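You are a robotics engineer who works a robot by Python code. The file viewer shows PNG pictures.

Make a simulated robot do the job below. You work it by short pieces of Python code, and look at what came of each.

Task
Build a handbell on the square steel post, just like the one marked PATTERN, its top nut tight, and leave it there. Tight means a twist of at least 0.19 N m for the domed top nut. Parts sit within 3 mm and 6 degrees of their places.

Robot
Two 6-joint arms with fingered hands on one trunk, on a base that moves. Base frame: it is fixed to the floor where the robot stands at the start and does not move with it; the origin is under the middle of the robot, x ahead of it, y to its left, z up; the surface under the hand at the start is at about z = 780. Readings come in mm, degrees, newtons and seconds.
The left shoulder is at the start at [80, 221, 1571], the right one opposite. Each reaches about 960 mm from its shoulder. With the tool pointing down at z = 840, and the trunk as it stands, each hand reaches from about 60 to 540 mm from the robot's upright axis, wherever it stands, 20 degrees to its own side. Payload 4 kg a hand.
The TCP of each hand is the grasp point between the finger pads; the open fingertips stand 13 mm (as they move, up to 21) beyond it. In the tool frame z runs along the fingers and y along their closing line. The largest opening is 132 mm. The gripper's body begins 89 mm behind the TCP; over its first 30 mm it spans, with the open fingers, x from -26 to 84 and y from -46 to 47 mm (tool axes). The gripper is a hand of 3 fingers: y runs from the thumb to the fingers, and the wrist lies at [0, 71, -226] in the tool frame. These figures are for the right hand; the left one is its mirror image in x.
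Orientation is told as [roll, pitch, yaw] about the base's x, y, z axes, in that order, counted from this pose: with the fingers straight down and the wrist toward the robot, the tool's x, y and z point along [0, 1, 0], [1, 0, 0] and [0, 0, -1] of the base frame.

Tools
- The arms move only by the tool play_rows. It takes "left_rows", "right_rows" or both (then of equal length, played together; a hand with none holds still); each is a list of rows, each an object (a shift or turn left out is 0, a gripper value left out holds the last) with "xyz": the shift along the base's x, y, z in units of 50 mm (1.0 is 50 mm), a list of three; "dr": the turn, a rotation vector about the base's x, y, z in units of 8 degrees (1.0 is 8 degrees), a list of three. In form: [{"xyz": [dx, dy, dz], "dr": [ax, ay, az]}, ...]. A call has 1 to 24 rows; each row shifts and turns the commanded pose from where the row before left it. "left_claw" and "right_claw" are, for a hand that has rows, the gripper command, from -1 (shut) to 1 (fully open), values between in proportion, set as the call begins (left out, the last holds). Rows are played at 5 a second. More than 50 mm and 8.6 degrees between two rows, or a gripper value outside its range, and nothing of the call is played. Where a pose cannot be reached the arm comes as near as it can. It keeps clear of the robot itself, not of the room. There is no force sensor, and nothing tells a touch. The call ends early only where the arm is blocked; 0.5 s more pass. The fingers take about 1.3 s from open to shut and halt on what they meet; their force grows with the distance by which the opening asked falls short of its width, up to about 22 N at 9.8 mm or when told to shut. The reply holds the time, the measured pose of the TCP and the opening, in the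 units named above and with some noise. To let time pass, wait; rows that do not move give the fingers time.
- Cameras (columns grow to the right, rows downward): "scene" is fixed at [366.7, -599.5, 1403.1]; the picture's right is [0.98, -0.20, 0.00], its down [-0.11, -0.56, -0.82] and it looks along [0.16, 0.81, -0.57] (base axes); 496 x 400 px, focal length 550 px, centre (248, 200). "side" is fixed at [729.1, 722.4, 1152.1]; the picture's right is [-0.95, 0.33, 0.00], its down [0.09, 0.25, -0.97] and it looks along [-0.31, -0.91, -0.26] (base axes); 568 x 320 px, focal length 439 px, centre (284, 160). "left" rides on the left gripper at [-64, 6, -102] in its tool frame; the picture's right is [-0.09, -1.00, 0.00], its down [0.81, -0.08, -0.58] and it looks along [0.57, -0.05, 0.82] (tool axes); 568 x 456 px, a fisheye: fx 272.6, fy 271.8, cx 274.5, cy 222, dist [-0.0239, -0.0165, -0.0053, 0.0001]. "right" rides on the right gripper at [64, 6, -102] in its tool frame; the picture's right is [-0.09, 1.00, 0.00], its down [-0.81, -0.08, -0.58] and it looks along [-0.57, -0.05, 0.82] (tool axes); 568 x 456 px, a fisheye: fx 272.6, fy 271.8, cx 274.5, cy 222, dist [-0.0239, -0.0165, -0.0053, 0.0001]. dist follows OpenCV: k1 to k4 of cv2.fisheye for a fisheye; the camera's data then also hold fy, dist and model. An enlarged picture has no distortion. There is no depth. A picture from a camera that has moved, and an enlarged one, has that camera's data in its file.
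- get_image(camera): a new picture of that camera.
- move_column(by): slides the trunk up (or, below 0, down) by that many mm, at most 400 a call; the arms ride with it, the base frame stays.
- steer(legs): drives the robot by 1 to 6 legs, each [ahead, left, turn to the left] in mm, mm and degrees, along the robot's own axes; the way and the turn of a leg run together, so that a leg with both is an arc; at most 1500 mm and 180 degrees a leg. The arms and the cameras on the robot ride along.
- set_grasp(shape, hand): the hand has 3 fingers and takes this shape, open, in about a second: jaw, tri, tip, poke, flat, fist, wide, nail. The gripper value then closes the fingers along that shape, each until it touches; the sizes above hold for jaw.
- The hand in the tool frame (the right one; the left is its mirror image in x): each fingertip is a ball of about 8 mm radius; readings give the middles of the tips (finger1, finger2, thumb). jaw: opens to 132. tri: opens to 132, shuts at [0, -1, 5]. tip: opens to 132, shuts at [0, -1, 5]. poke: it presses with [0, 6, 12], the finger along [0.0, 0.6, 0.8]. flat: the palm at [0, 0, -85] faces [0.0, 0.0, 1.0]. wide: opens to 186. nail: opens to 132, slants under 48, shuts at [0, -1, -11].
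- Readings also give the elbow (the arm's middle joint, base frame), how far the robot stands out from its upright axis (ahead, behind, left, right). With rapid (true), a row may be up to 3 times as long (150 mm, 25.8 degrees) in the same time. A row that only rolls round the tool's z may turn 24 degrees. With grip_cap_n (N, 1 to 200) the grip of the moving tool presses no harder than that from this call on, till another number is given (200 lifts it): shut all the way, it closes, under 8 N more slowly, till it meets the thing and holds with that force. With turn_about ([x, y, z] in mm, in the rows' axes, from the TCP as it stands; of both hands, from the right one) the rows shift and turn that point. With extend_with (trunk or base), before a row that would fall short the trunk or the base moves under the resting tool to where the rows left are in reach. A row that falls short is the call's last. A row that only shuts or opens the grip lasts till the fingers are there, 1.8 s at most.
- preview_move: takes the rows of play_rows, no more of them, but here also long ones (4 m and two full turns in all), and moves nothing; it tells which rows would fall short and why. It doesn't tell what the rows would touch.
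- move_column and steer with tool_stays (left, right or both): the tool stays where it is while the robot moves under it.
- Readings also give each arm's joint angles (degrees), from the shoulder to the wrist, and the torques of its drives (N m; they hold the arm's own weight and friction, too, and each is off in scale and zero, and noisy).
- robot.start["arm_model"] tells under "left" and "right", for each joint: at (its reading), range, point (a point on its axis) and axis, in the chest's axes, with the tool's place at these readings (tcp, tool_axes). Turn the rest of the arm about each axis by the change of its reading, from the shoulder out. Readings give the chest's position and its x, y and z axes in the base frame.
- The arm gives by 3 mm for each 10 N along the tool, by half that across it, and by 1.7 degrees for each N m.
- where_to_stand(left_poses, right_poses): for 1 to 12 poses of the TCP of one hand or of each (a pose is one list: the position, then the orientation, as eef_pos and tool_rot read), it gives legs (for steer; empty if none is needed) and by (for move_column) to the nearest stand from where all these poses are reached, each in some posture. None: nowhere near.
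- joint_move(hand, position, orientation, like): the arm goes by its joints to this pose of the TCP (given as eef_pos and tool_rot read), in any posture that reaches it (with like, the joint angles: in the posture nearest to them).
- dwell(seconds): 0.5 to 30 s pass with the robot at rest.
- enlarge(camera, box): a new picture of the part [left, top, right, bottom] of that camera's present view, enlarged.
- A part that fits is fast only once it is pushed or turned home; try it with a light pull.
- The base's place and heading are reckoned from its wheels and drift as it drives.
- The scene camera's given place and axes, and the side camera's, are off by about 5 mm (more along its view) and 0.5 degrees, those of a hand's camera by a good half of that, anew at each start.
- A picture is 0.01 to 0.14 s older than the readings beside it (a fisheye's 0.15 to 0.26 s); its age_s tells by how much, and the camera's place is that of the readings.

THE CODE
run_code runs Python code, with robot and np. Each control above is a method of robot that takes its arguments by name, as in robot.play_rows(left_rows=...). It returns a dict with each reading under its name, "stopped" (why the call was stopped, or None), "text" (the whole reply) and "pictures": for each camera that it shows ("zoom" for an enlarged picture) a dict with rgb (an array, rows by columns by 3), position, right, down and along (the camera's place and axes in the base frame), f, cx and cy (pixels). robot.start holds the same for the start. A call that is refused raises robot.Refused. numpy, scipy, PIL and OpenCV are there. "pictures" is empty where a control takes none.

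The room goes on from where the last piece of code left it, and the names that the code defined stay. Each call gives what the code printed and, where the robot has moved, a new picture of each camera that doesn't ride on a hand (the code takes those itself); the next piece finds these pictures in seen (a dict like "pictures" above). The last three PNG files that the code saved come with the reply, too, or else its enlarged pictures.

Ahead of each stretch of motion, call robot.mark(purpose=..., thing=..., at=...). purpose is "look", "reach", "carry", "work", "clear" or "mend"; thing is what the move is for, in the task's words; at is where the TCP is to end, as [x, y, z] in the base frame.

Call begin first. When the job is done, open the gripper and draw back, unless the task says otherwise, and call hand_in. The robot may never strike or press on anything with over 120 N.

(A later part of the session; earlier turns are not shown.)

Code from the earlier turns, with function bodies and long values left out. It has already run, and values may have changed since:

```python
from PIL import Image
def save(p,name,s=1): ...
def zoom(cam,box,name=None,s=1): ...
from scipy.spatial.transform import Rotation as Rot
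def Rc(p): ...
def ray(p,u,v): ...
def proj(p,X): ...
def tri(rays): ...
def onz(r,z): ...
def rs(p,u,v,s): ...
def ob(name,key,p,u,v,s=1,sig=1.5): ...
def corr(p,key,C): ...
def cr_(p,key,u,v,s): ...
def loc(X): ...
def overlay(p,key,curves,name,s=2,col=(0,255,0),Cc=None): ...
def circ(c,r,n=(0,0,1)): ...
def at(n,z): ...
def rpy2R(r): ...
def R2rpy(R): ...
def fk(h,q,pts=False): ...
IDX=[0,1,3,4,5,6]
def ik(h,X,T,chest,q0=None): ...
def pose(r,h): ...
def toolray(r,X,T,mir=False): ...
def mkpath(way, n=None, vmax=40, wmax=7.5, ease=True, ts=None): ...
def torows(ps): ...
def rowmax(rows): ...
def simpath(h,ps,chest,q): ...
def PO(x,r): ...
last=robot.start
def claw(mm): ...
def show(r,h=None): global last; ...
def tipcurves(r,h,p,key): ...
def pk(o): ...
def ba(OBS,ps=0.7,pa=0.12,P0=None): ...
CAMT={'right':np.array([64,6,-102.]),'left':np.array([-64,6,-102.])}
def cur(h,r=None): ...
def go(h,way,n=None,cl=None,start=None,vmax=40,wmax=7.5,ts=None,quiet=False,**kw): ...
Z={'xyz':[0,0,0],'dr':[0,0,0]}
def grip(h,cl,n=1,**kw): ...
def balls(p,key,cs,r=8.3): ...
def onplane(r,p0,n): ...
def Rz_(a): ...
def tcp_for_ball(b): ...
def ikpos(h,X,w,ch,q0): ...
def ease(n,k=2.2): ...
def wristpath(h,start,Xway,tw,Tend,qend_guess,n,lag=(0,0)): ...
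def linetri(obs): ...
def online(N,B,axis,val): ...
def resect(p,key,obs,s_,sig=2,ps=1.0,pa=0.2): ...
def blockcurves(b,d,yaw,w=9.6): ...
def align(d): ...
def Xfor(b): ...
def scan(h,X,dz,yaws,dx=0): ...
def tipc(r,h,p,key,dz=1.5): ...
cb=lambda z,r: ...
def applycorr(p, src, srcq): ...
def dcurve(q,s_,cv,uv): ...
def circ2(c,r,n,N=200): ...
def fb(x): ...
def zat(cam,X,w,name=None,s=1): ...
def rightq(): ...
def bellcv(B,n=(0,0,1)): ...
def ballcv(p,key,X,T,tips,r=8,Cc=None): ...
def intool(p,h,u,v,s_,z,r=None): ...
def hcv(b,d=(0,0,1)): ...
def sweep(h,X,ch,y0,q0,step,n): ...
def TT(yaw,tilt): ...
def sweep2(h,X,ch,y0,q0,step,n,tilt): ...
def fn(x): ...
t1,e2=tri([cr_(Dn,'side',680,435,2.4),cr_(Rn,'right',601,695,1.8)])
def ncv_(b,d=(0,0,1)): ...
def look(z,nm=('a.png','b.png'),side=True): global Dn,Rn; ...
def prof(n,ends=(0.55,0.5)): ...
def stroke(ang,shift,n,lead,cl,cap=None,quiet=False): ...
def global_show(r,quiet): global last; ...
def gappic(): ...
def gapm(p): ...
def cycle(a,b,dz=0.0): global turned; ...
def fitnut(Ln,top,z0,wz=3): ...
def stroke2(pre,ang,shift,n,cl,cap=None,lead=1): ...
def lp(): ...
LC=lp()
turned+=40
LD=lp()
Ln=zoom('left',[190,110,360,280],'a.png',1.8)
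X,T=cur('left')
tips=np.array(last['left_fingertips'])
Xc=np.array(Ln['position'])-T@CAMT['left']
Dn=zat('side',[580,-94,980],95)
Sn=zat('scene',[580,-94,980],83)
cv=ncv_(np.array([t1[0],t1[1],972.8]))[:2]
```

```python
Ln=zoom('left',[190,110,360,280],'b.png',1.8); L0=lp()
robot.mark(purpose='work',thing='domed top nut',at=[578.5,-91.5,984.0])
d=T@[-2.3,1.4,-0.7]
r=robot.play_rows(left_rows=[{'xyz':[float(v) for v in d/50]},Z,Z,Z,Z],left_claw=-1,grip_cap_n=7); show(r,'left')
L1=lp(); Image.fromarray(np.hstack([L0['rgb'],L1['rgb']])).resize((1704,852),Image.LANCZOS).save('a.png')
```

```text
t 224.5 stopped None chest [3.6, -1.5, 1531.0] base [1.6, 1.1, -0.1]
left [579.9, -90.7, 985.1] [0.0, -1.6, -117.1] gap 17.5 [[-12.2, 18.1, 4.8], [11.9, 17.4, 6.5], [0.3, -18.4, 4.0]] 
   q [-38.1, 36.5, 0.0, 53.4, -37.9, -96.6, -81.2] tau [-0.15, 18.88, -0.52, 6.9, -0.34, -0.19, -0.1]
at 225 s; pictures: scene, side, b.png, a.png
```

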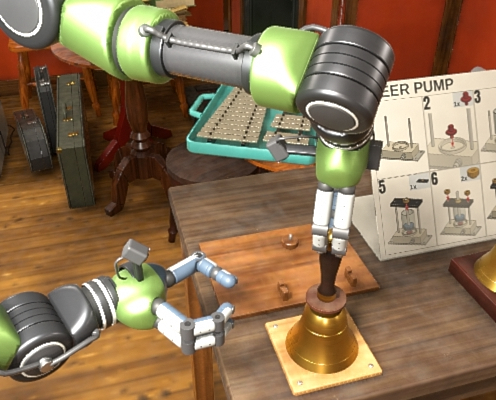

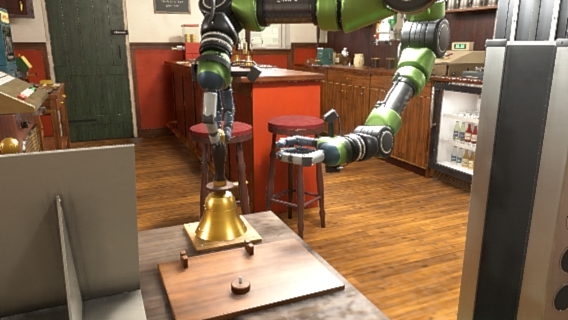

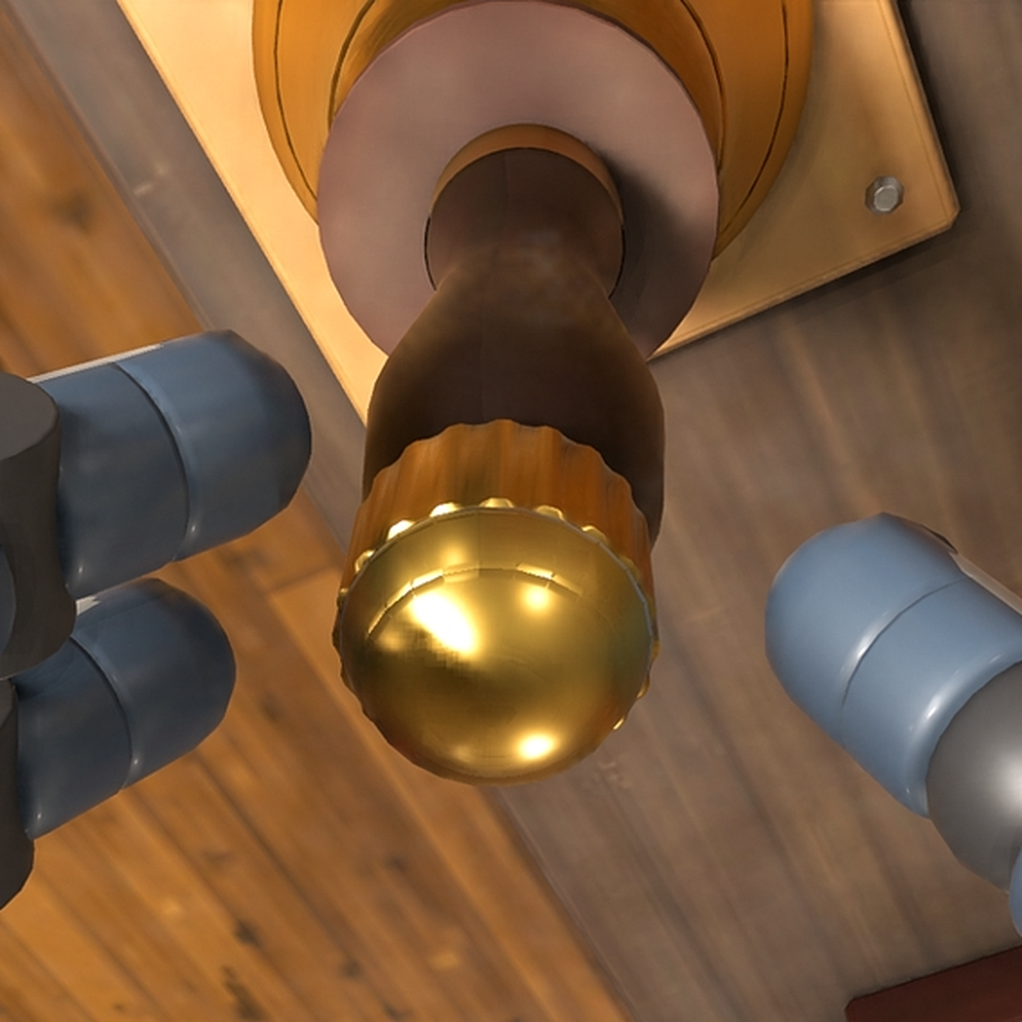

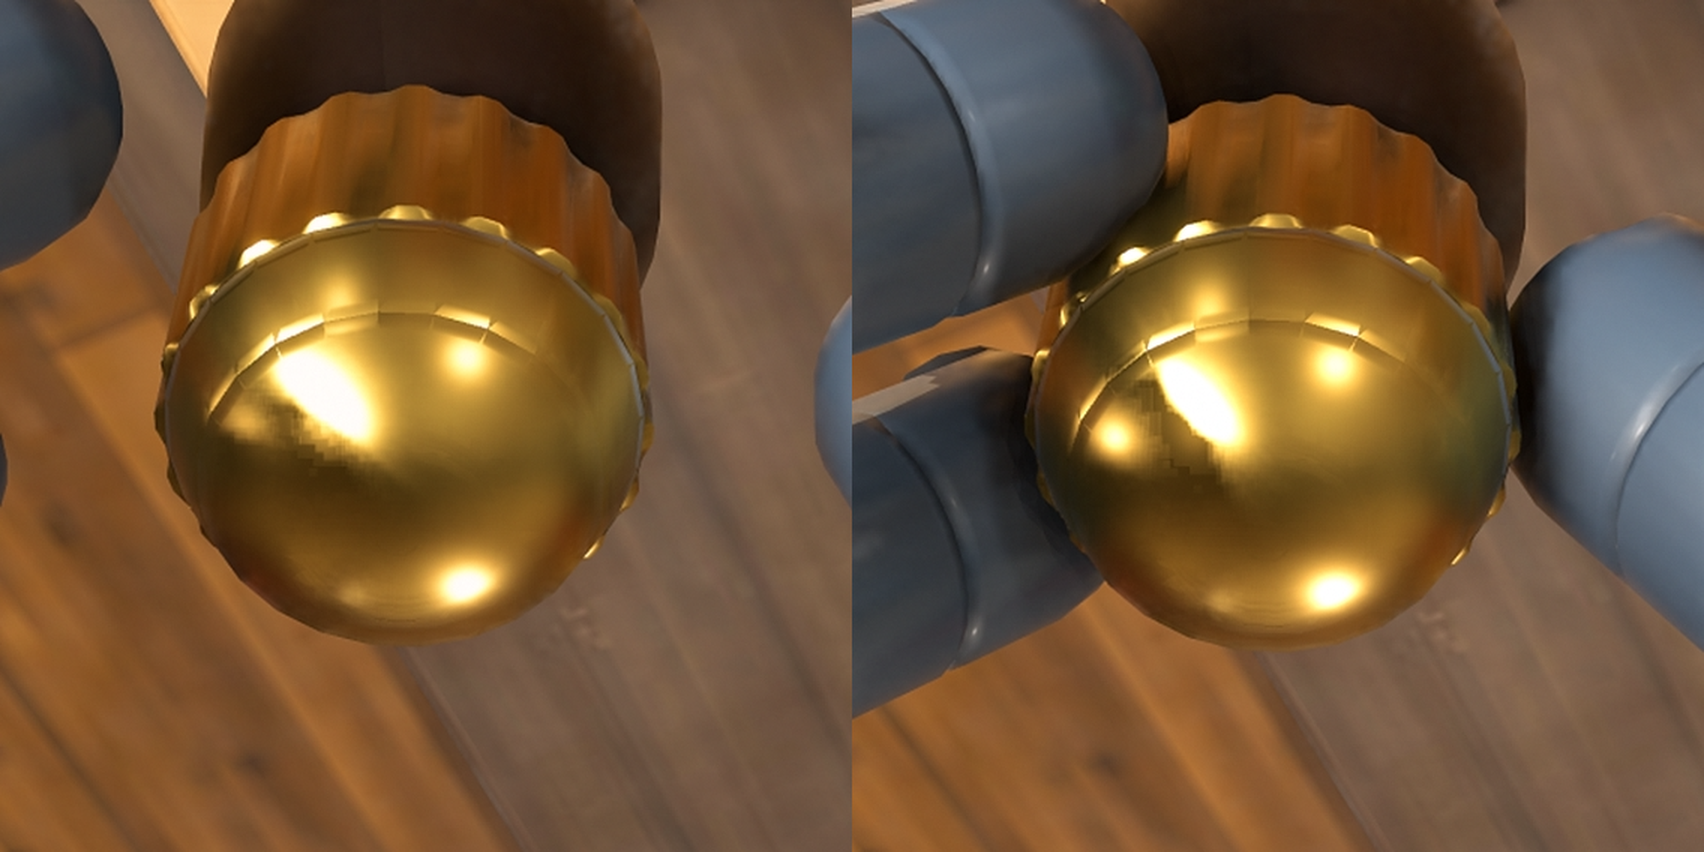

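```python
NT=np.array([2.0,2.5,1.0])
r=grip('left',-1,2,grip_cap_n=200); L2=lp()
r=stroke(-10,[-0.1,-0.15,0],3,0,-1); L3=lp(); print(last['left_fingertips'])
Image.fromarray(np.hstack([L2['rgb'],L3['rgb']])).resize((1704,852),Image.LANCZOS).save('a.png')
```

```text
t 225.6 stopped None chest [3.6, -1.5, 1531.1] base [1.6, 1.1, -0.1]
left [580.7, -90.8, 986.1] [0.1, -1.6, -117.1] gap 14.8 [[-12.6, 17.7, 5.2], [11.5, 8.7, 2.6], [-0.1, -10.6, 2.3]] 
   q [-38.1, 36.5, 0.0, 53.6, -37.9, -96.7, -81.2] tau [-0.19, 17.92, -0.67, 5.37, 0.0, -0.37, -0.13]
t 226.7 None [580.8, -91.1, 986.1] [0.1, -1.8, -126.8] gap 14.1 q [57.7, -38.2, -92.2, -89.8] tau [-0.29, 16.64, 0.12, 5.94, -0.06, -0.38, -0.31]
[[-12.6, 17.7, 5.2], [11.5, 8.7, 2.6], [1.0, -10.4, 2.1]]
at 227 s; pictures: scene, side, a.png
```

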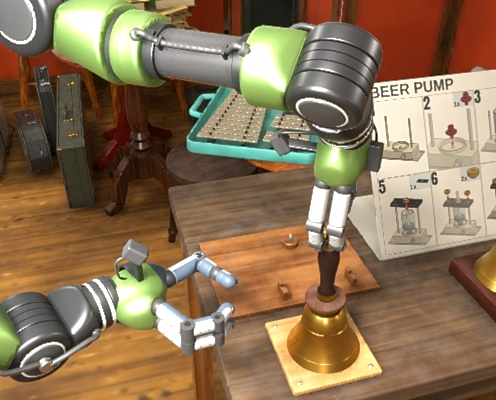

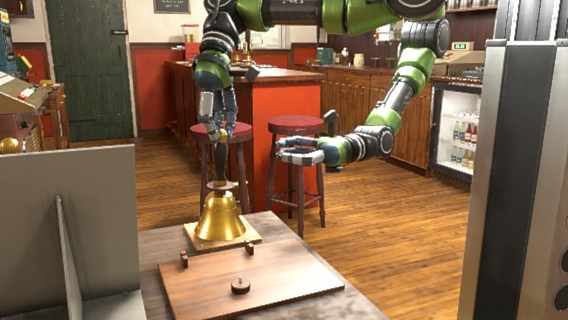

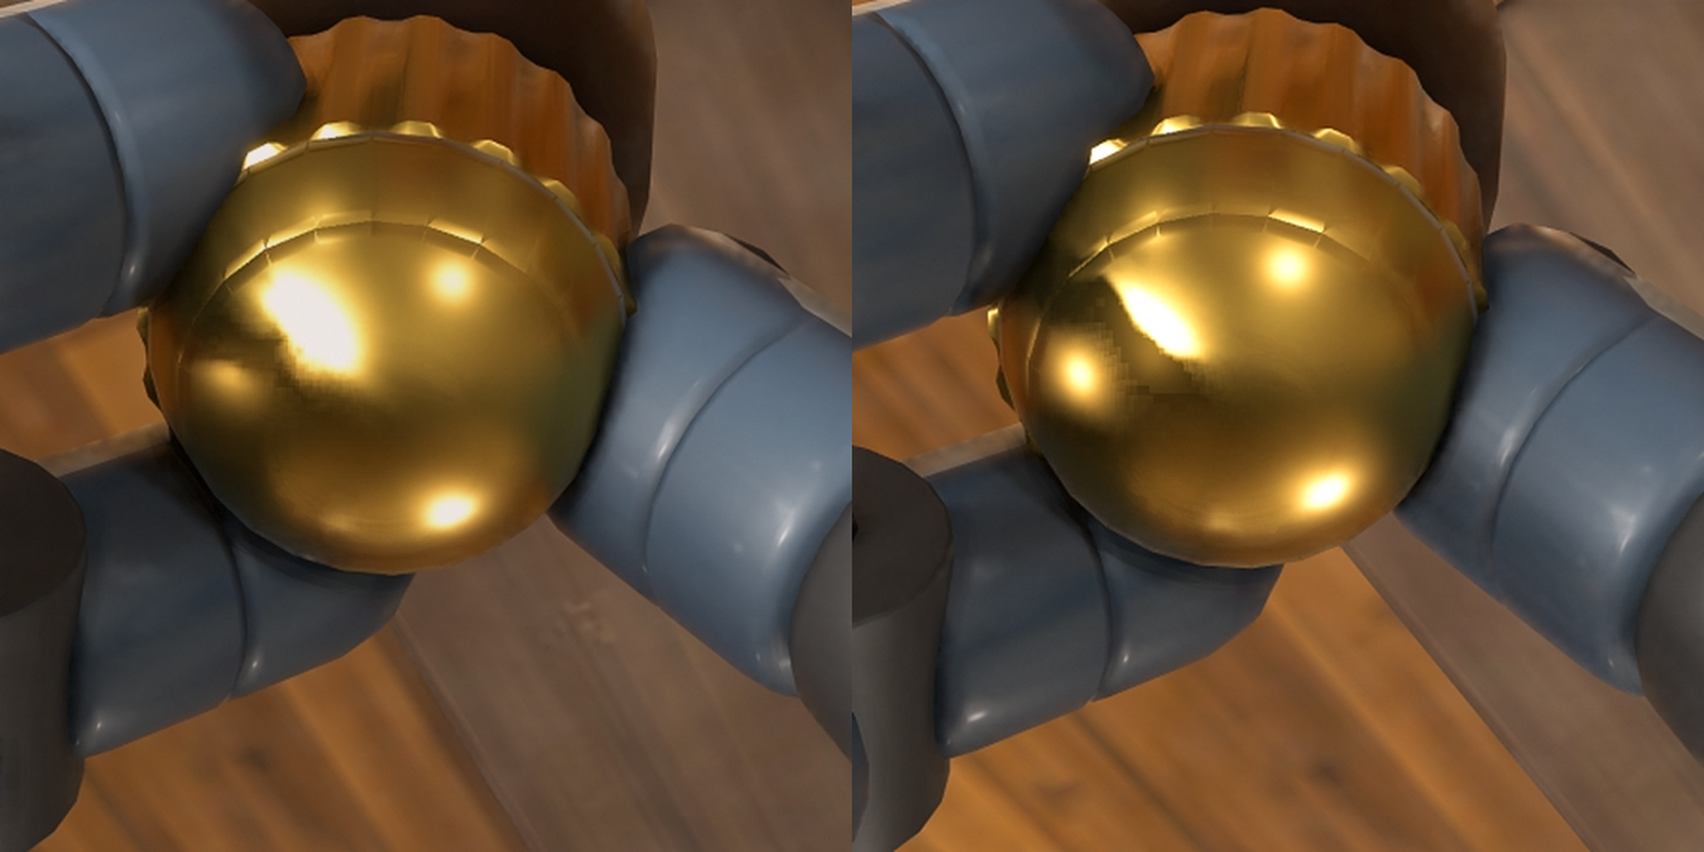

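```python
g=robot.get_image(camera='left'); print([k for k in g.keys()])
def taus(n=4):
    out=[]
    for i in range(n):
        r=robot.dwell(seconds=0.5); out.append(r['left_joint torques'])
    global last; last=r
    out=np.array(out); print(out); print('mean',out.mean(0).round(2)); return out.mean(0)
tA=taus(4)
def jac(q):
    q=np.array(q,float); X0,T0=fk('left',q); J=[]
    for i in IDX:
        q2=q.copy(); q2[i]+=0.01; X1,T1=fk('left',q2)
        J.append(np.r_[(X1-X0)/1000,Rot.from_matrix(T1@T0.T).as_rotvec()]/np.radians(0.01))
    return np.array(J)
J=jac(last['left_joint angles']); print(J.round(3))
Dx=zat('side',[580,-94,900],250,'b.png',2.0)
```

```text
['stopped', 'text', 'taken', 'pictures']
[[-0.22 16.43 -0.9   5.59 -0.12 -0.47 -0.26]
 [-0.19 16.21 -0.29  5.56 -0.03 -0.53 -0.33]
 [-0.49 16.53 -0.55  4.96 -0.1  -0.54 -0.3 ]
 [ 0.17 17.33 -0.42  5.4  -0.18 -0.45 -0.34]]
mean [-0.18 16.62 -0.54  5.38 -0.11 -0.5  -0.31]
[[ 0.31  0.5   0.   -0.   -0.    1.  ]
 [ 0.42 -0.34  0.59 -0.62 -0.79 -0.  ]
 [ 0.2  -0.16  0.34 -0.62 -0.79 -0.  ]
 [-0.14 -0.18 -0.06 -0.79  0.62 -0.04]
 [ 0.17 -0.13  0.   -0.47 -0.63 -0.62]
 [ 0.07 -0.05  0.   -0.38 -0.49  0.78]]
at 229 s; pictures: scene, side, b.png
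```

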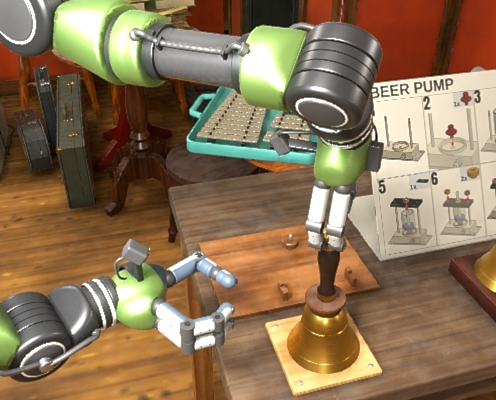

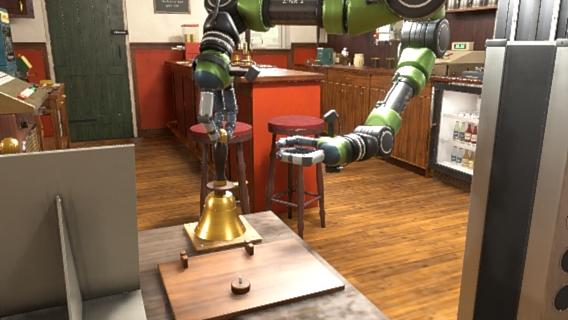

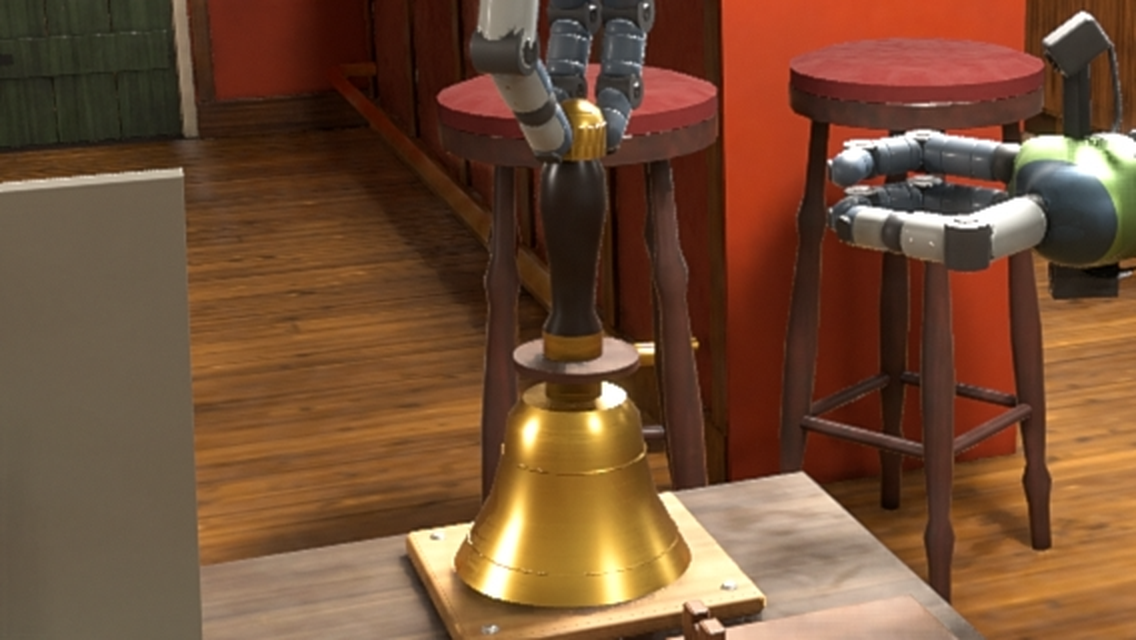

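```python
robot.mark(purpose='mend',thing='domed top nut',at=[578.0,-90.5,984.0])
r=grip('left',claw(33),1)
t0=taus(3)
Ln=zoom('left',[190,110,360,280],'a.png',1.8); L4=lp(); save(L4,'b.png',1.5); print(cur('left')[0],last['left_fingertips'])
```

```text
t 230.2 stopped None chest [3.6, -1.5, 1531.0] base [1.6, 1.1, -0.1]
left [579.8, -91.2, 985.3] [0.0, -1.8, -126.9] gap 33.6 [[-11.7, 23.6, 5.4], [12.3, 25.1, 6.0], [0.1, -25.0, 3.7]] 
   q [-38.2, 34.1, 0.0, 57.6, -38.3, -92.0, -89.9] tau [0.7, 18.99, -0.49, 7.5, -0.52, -0.01, -0.06]
[[ 0.13 19.41 -0.75  6.73 -0.48  0.05 -0.08]
 [ 0.53 19.48 -0.66  6.46 -0.54  0.1   0.05]
 [ 0.   19.17 -0.69  6.82 -0.44  0.1  -0.06]]
mean [ 0.22 19.35 -0.7   6.67 -0.49  0.08 -0.03]
[579.33 -90.9  984.93] [[-11.7, 23.6, 5.4], [12.3, 25.1, 6.0], [0.1, -25.0, 3.7]]
at 232 s; pictures: scene, side, a.png, b.png
```

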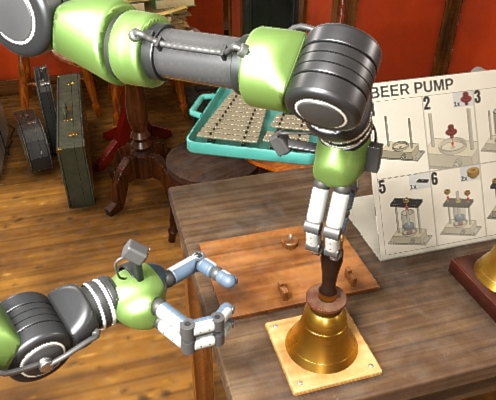

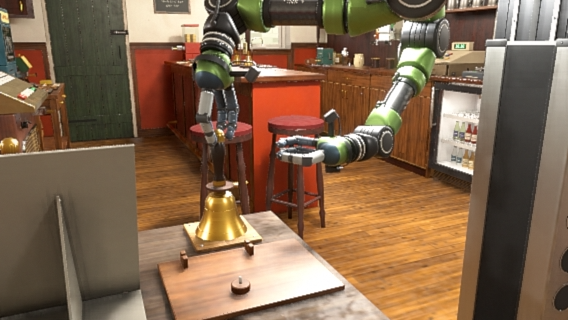

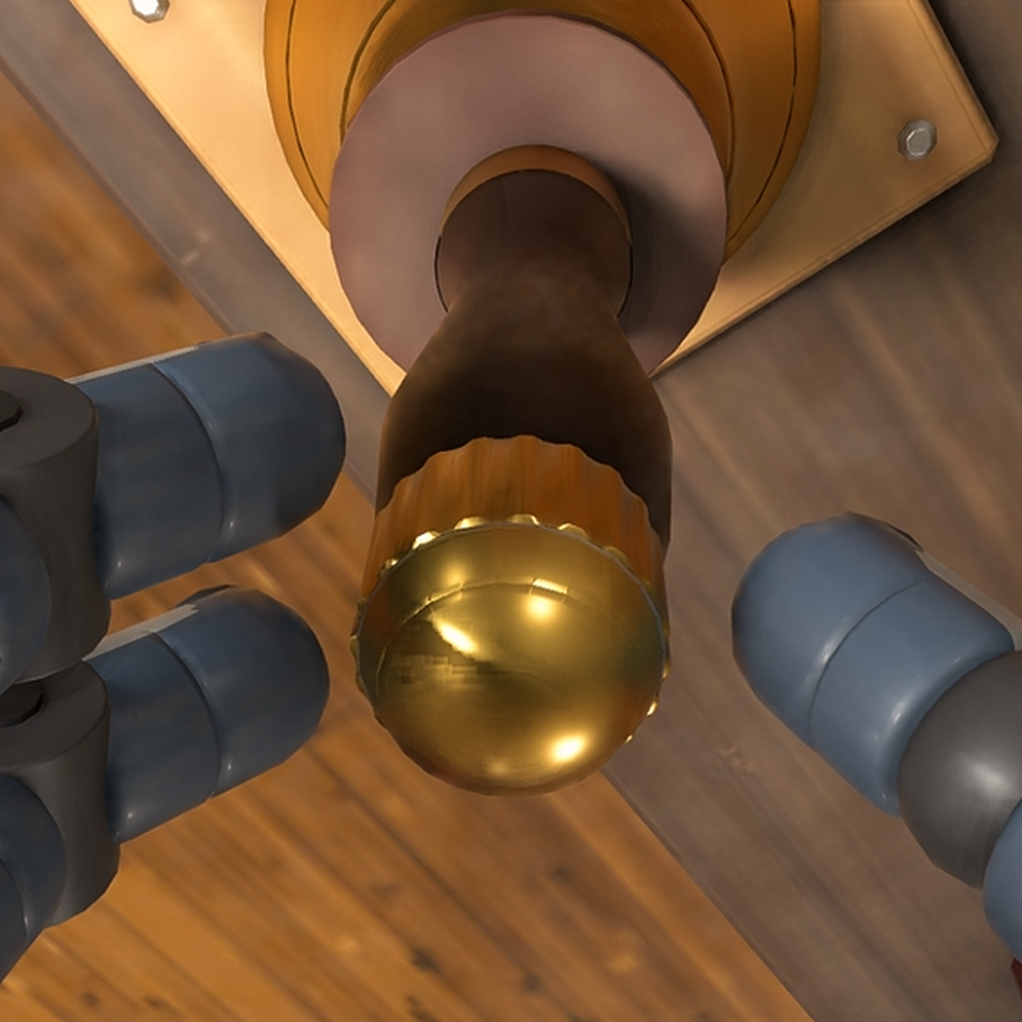

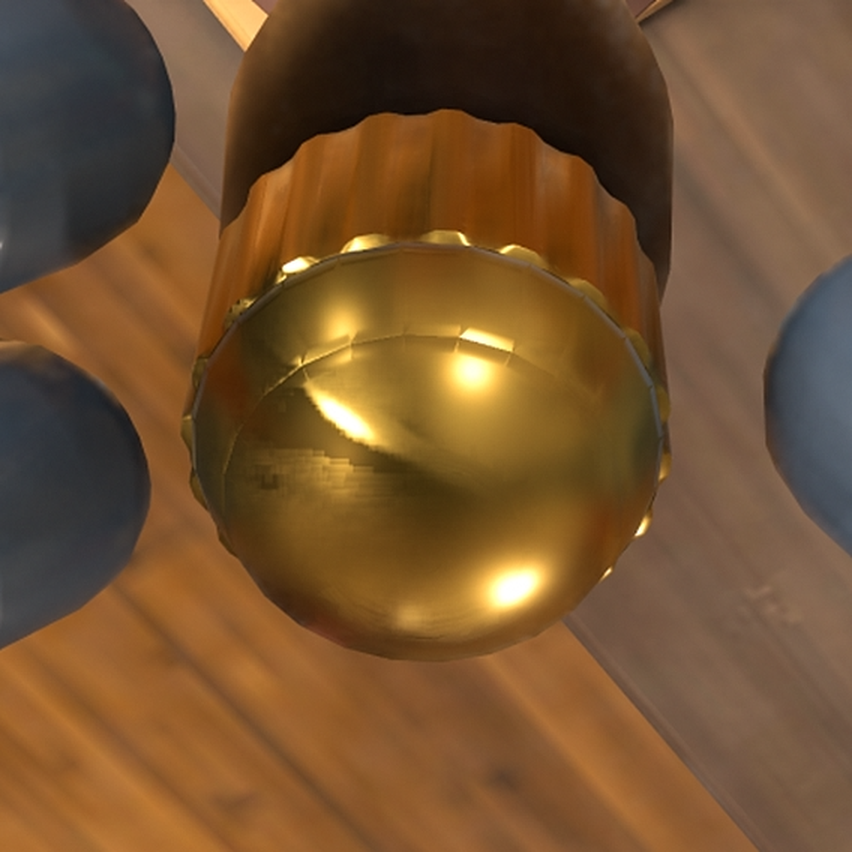

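```python
robot.mark(purpose='work',thing='domed top nut',at=[578.5,-90.5,984.0])
X,T=cur('left'); d=T@[-1.6,0.0,0.5]
r=robot.play_rows(left_rows=[{'xyz':[float(v) for v in d/50]},Z]); 
r=grip('left',claw(11),2,grip_cap_n=200); L5=lp()
Image.fromarray(np.hstack([L4['rgb'],L5['rgb']])).resize((1704,852),Image.LANCZOS).save('a.png')
```

```text
t 233.7 stopped None chest [3.5, -1.4, 1531.0] base [1.6, 1.1, -0.1]
left [579.0, -90.4, 984.5] [-0.1, -1.9, -126.8] gap 19.5 [[-12.2, 13.9, 5.4], [12.0, 19.5, 6.2], [0.1, -18.3, 3.6]] 
   q [-38.2, 33.9, 0.0, 57.8, -38.2, -92.0, -89.9] tau [0.38, 20.03, 0.23, 6.56, -0.56, -0.06, -0.14]
at 234 s; pictures: scene, side, a.png
```

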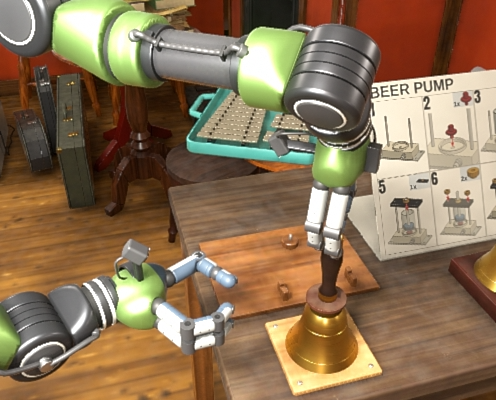

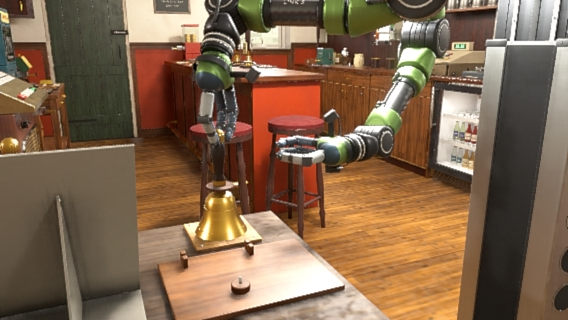

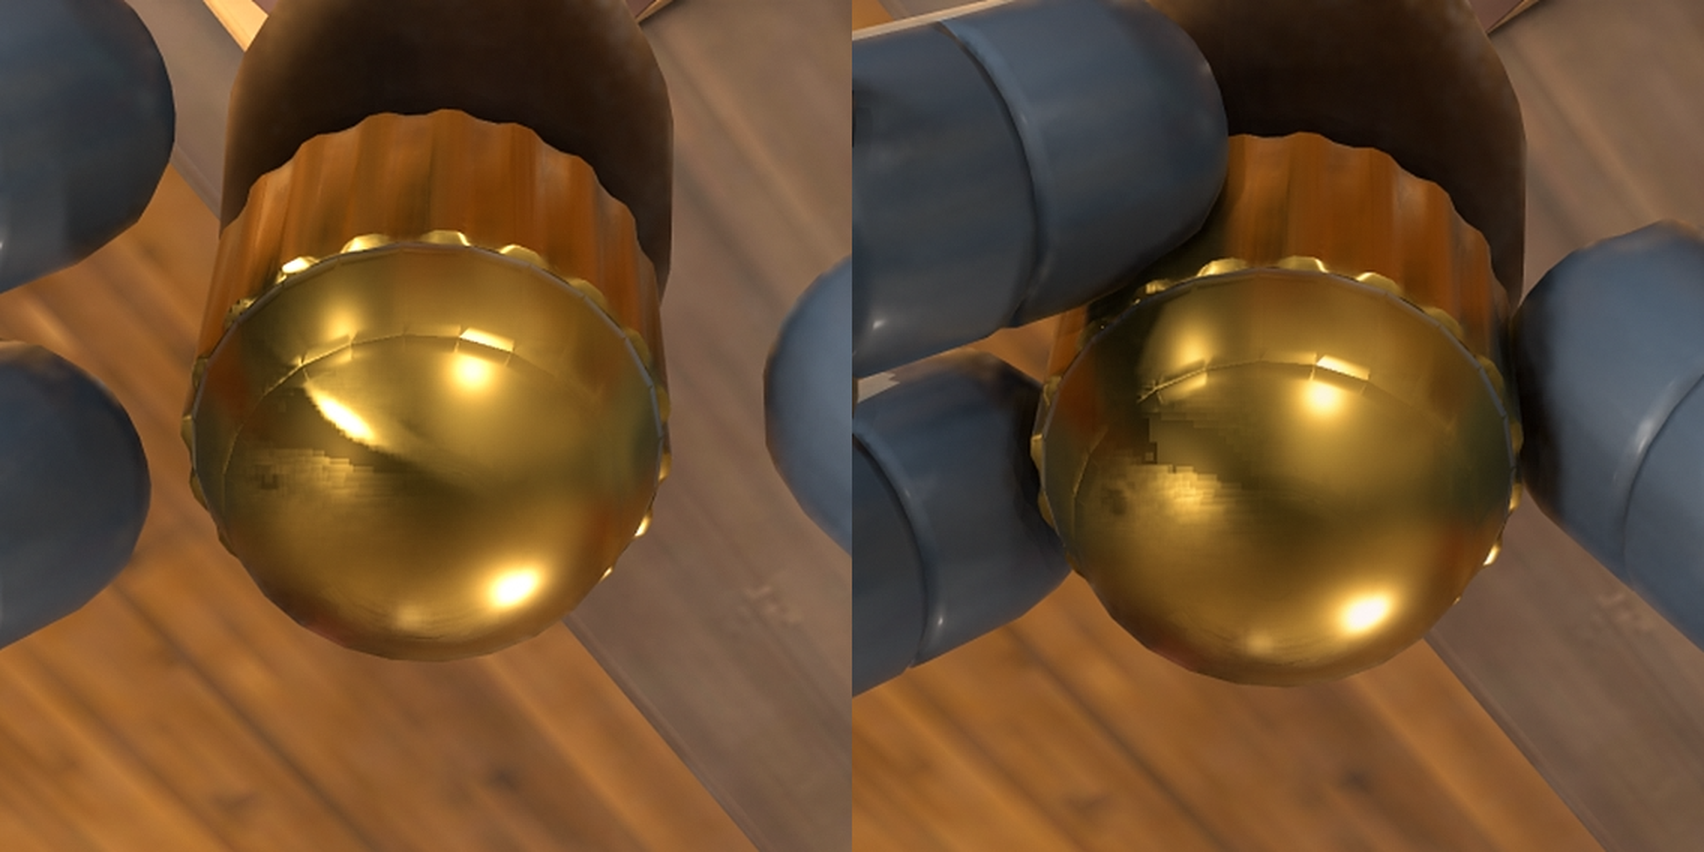

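```python
r=grip('left',claw(6),2); L6=lp()
Image.fromarray(np.hstack([L5['rgb'],L6['rgb']])).resize((1704,852),Image.LANCZOS).save('a.png')
```

```text
t 234.7 stopped None chest [0.3, 0.0, 1532.2] base [1.5, 1.1, -0.1]
left [576.4, -90.5, 987.2] [0.3, -1.9, -126.9] gap 14.0 [[-12.4, 7.0, 1.8], [11.7, 17.3, 5.5], [-0.1, -9.6, 0.5]] 
   q [-38.2, 33.7, 0.0, 58.4, -38.2, -92.3, -90.1] tau [1.47, 20.14, -0.31, 5.98, -0.37, 1.33, 0.36]
at 235 s; pictures: scene, side, a.png
```

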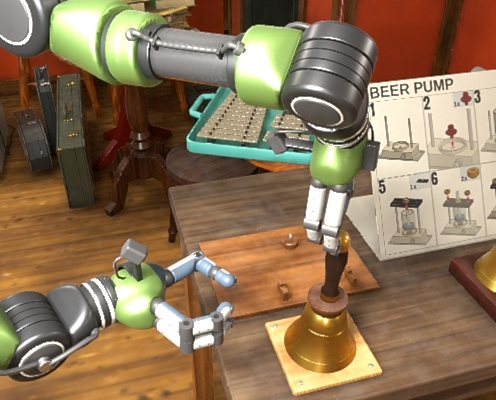

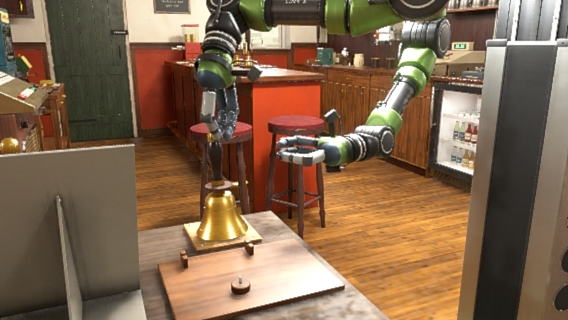

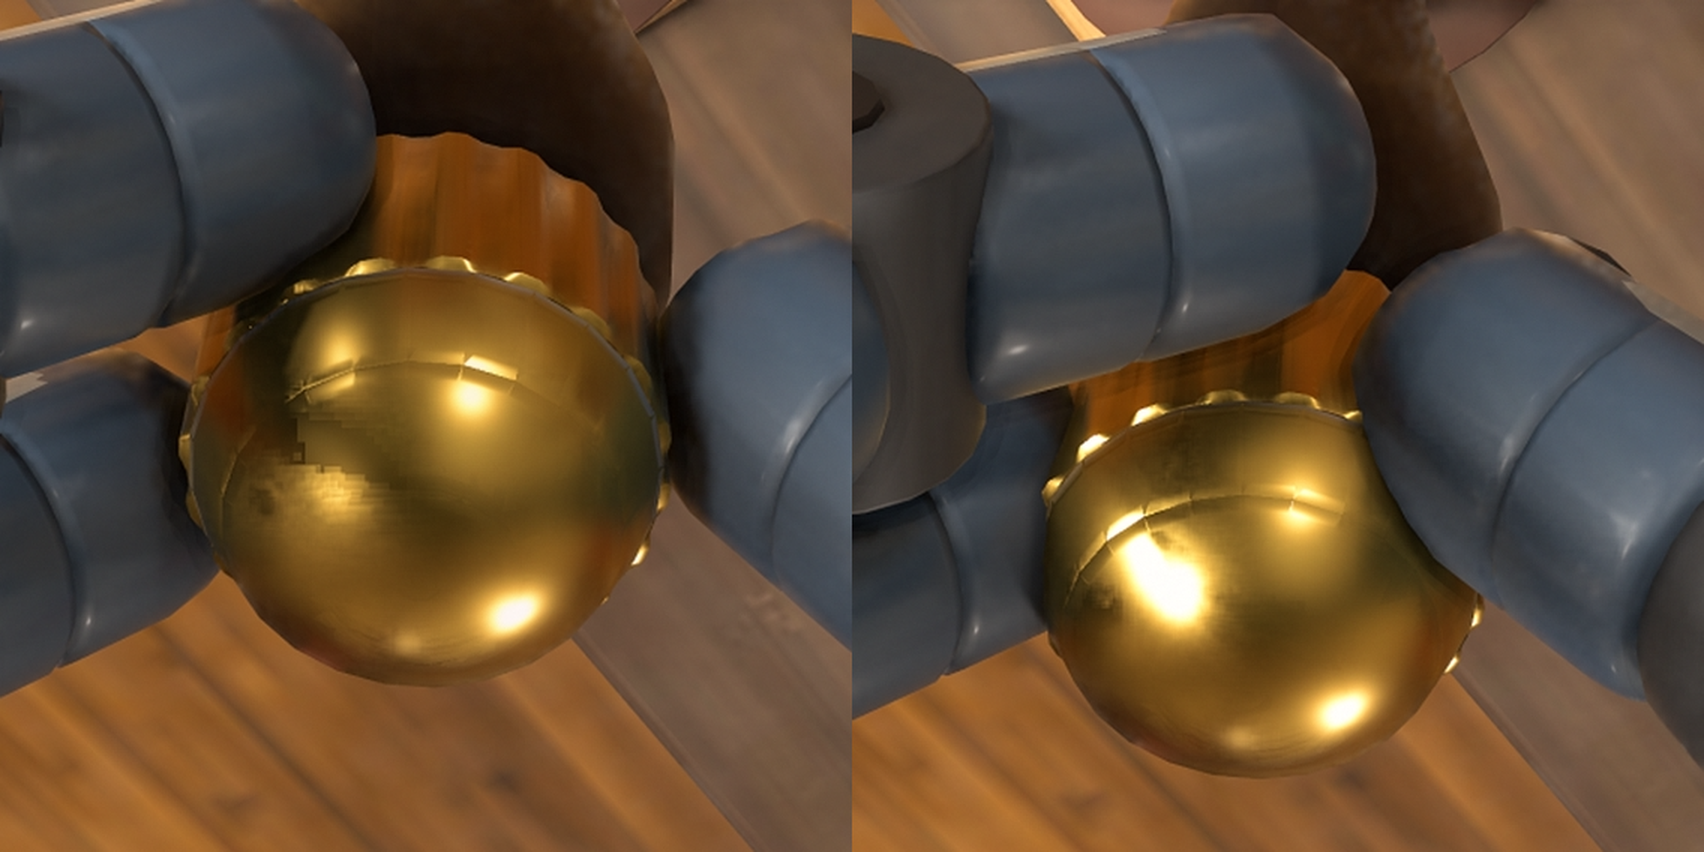

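```python
robot.mark(purpose='mend',thing='domed top nut',at=[579.5,-91.0,982.5])
r=grip('left',claw(33),1)
r=robot.dwell(seconds=0.5); show(r,'left')
Ln=zoom('left',[190,110,360,280],'a.png',1.8); L4=lp(); save(L4,'b.png',1.5); print(cur('left')[0]); Dx=zat('side',[580,-94,900],250,'c.png',2.0)
```

```text
t 236.3 stopped None chest [3.9, -1.6, 1530.1] base [1.6, 1.1, -0.1]
left [579.1, -90.4, 984.6] [0.0, -1.9, -126.9] gap 34.5 [[-12.0, 23.6, 5.4], [12.4, 25.7, 4.4], [-0.1, -26.4, 4.4]] 
   q [-38.2, 33.8, 0.0, 57.8, -38.3, -92.0, -89.9] tau [-0.14, 19.16, -0.44, 7.02, -0.62, -0.05, -0.06]
t 236.8 stopped None chest [3.4, -1.4, 1530.1] base [1.6, 1.1, -0.1]
left [578.6, -90.8, 984.3] [0.0, -1.9, -126.9] gap 34.5 [[-12.0, 23.6, 5.4], [12.4, 25.7, 4.4], [-0.1, -26.4, 4.4]] 
   q [-38.2, 33.8, 0.0, 57.9, -38.3, -92.0, -89.9] tau [0.75, 19.41, -0.94, 6.36, -0.42, 0.11, 0.02]
[577.82 -90.22 984.18]
at 237 s; pictures: scene, side, a.png, b.png, c.png
```

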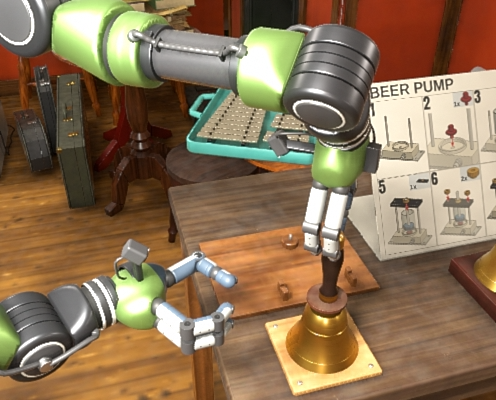

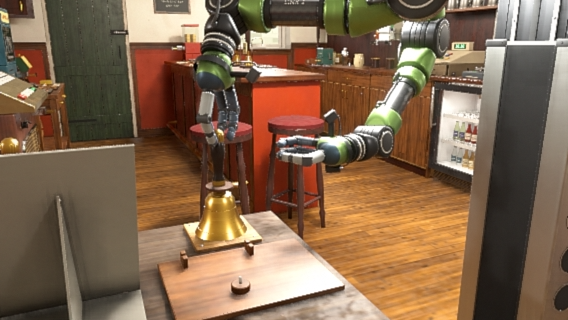

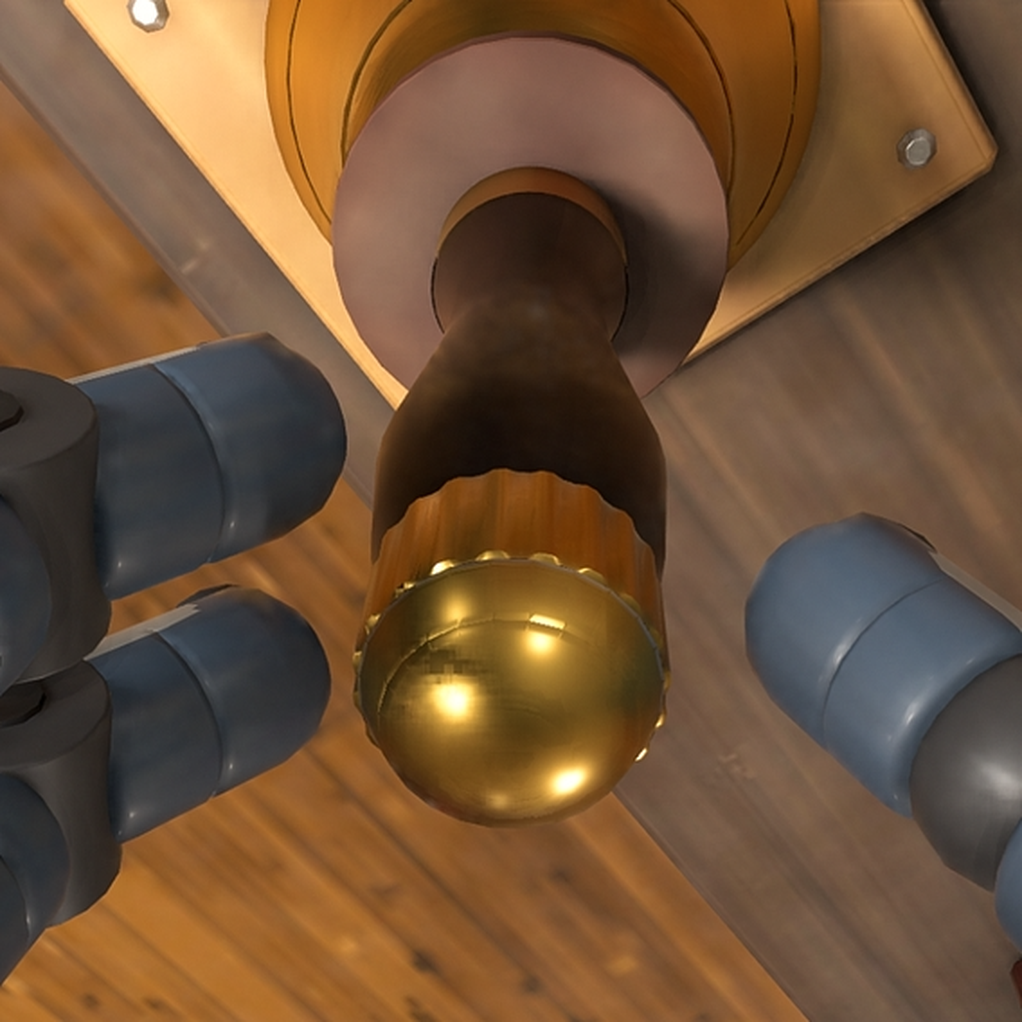

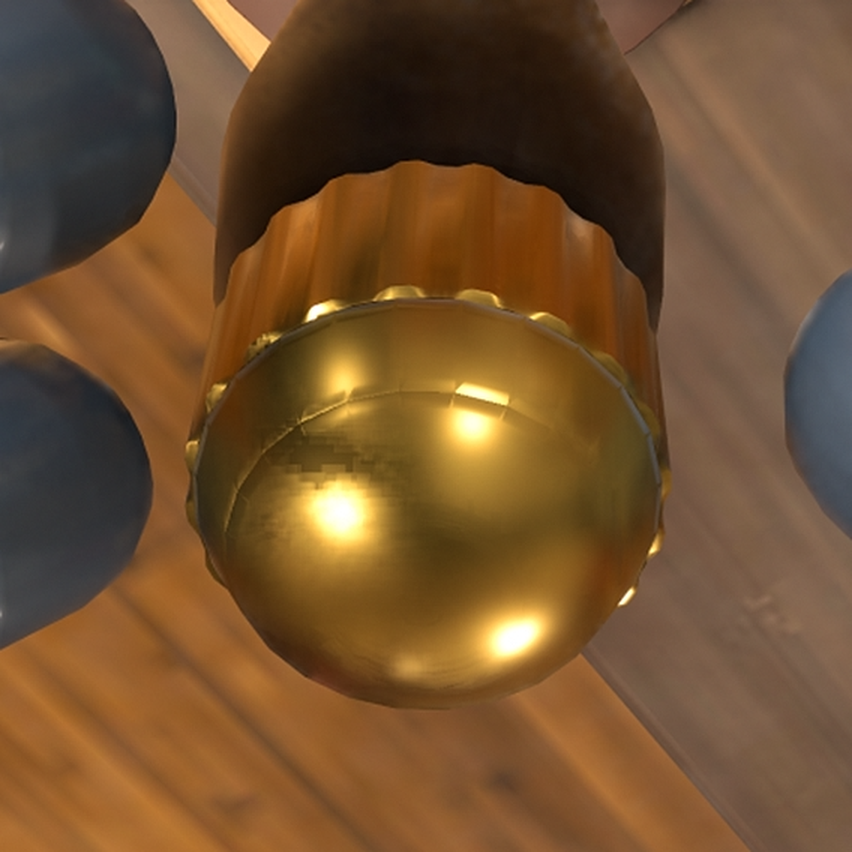

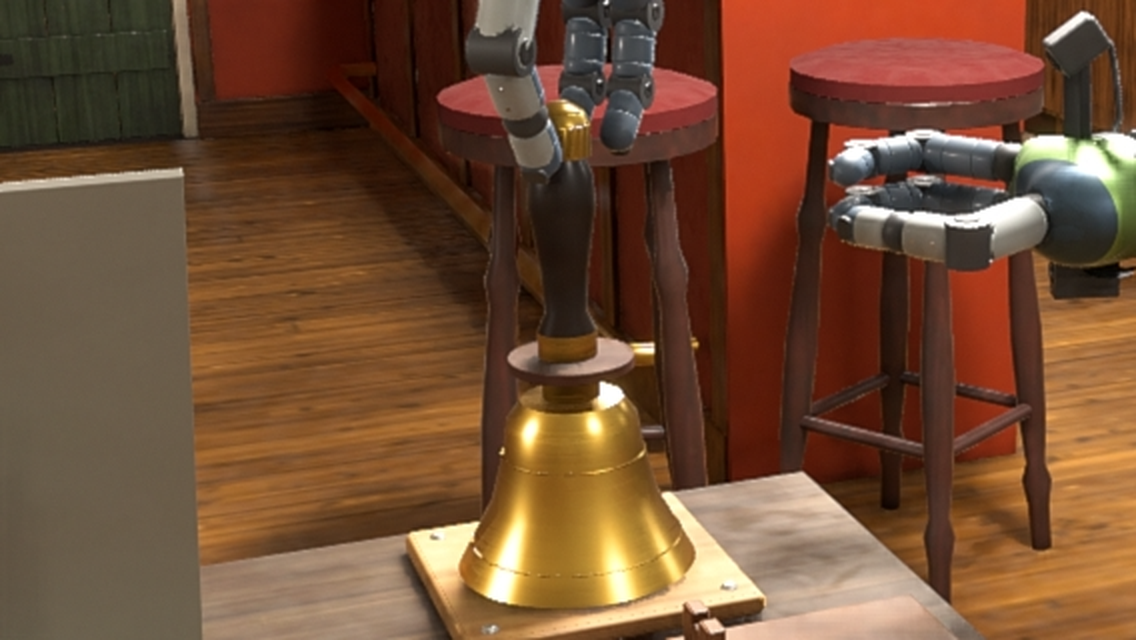

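```python
robot.mark(purpose='work',thing='domed top nut',at=[580.0,-91.8,982.5])
print(fitnut(Ln,[(354,690),(357,655),(372,620),(402,585),(442,563),(492,551),(545,553),(592,570),(630,597),(657,635),(670,680)],-2.2,wz=20))
X,T=cur('left'); d=T@[2.9,0.0,1.6]
r=robot.play_rows(left_rows=[{'xyz':[float(v) for v in d/50]},Z,Z,Z,Z],left_claw=-1,grip_cap_n=7); show(r,'left'); L5=lp()
Image.fromarray(np.hstack([L4['rgb'],L5['rgb']])).resize((1704,852),Image.LANCZOS).save('a.png'); Rn=zat('right',[580,-94,978],70,'b.png',1.6)
```

```text
(array([ 5.81,  1.76, -2.21]), array([-1.8, -0.1,  0.8, -0.3,  0.3, -0.1, -0.9,  0.1,  0.2,  0.6, -1.8, -0.2]))
t 238.3 stopped None chest [0.2, -0.1, 1531.7] base [1.6, 1.1, -0.1]
left [579.4, -90.6, 984.8] [0.0, -1.7, -126.9] gap 10.4 [[-12.4, 9.8, 6.3], [11.6, 16.1, 6.1], [0.8, -16.6, 4.9]] 
   q [-38.2, 34.6, 0.0, 56.8, -38.3, -91.8, -89.9] tau [-0.43, 16.79, -0.54, 4.77, -0.11, 0.5, 0.12]
at 239 s; pictures: scene, side, a.png, b.png
```

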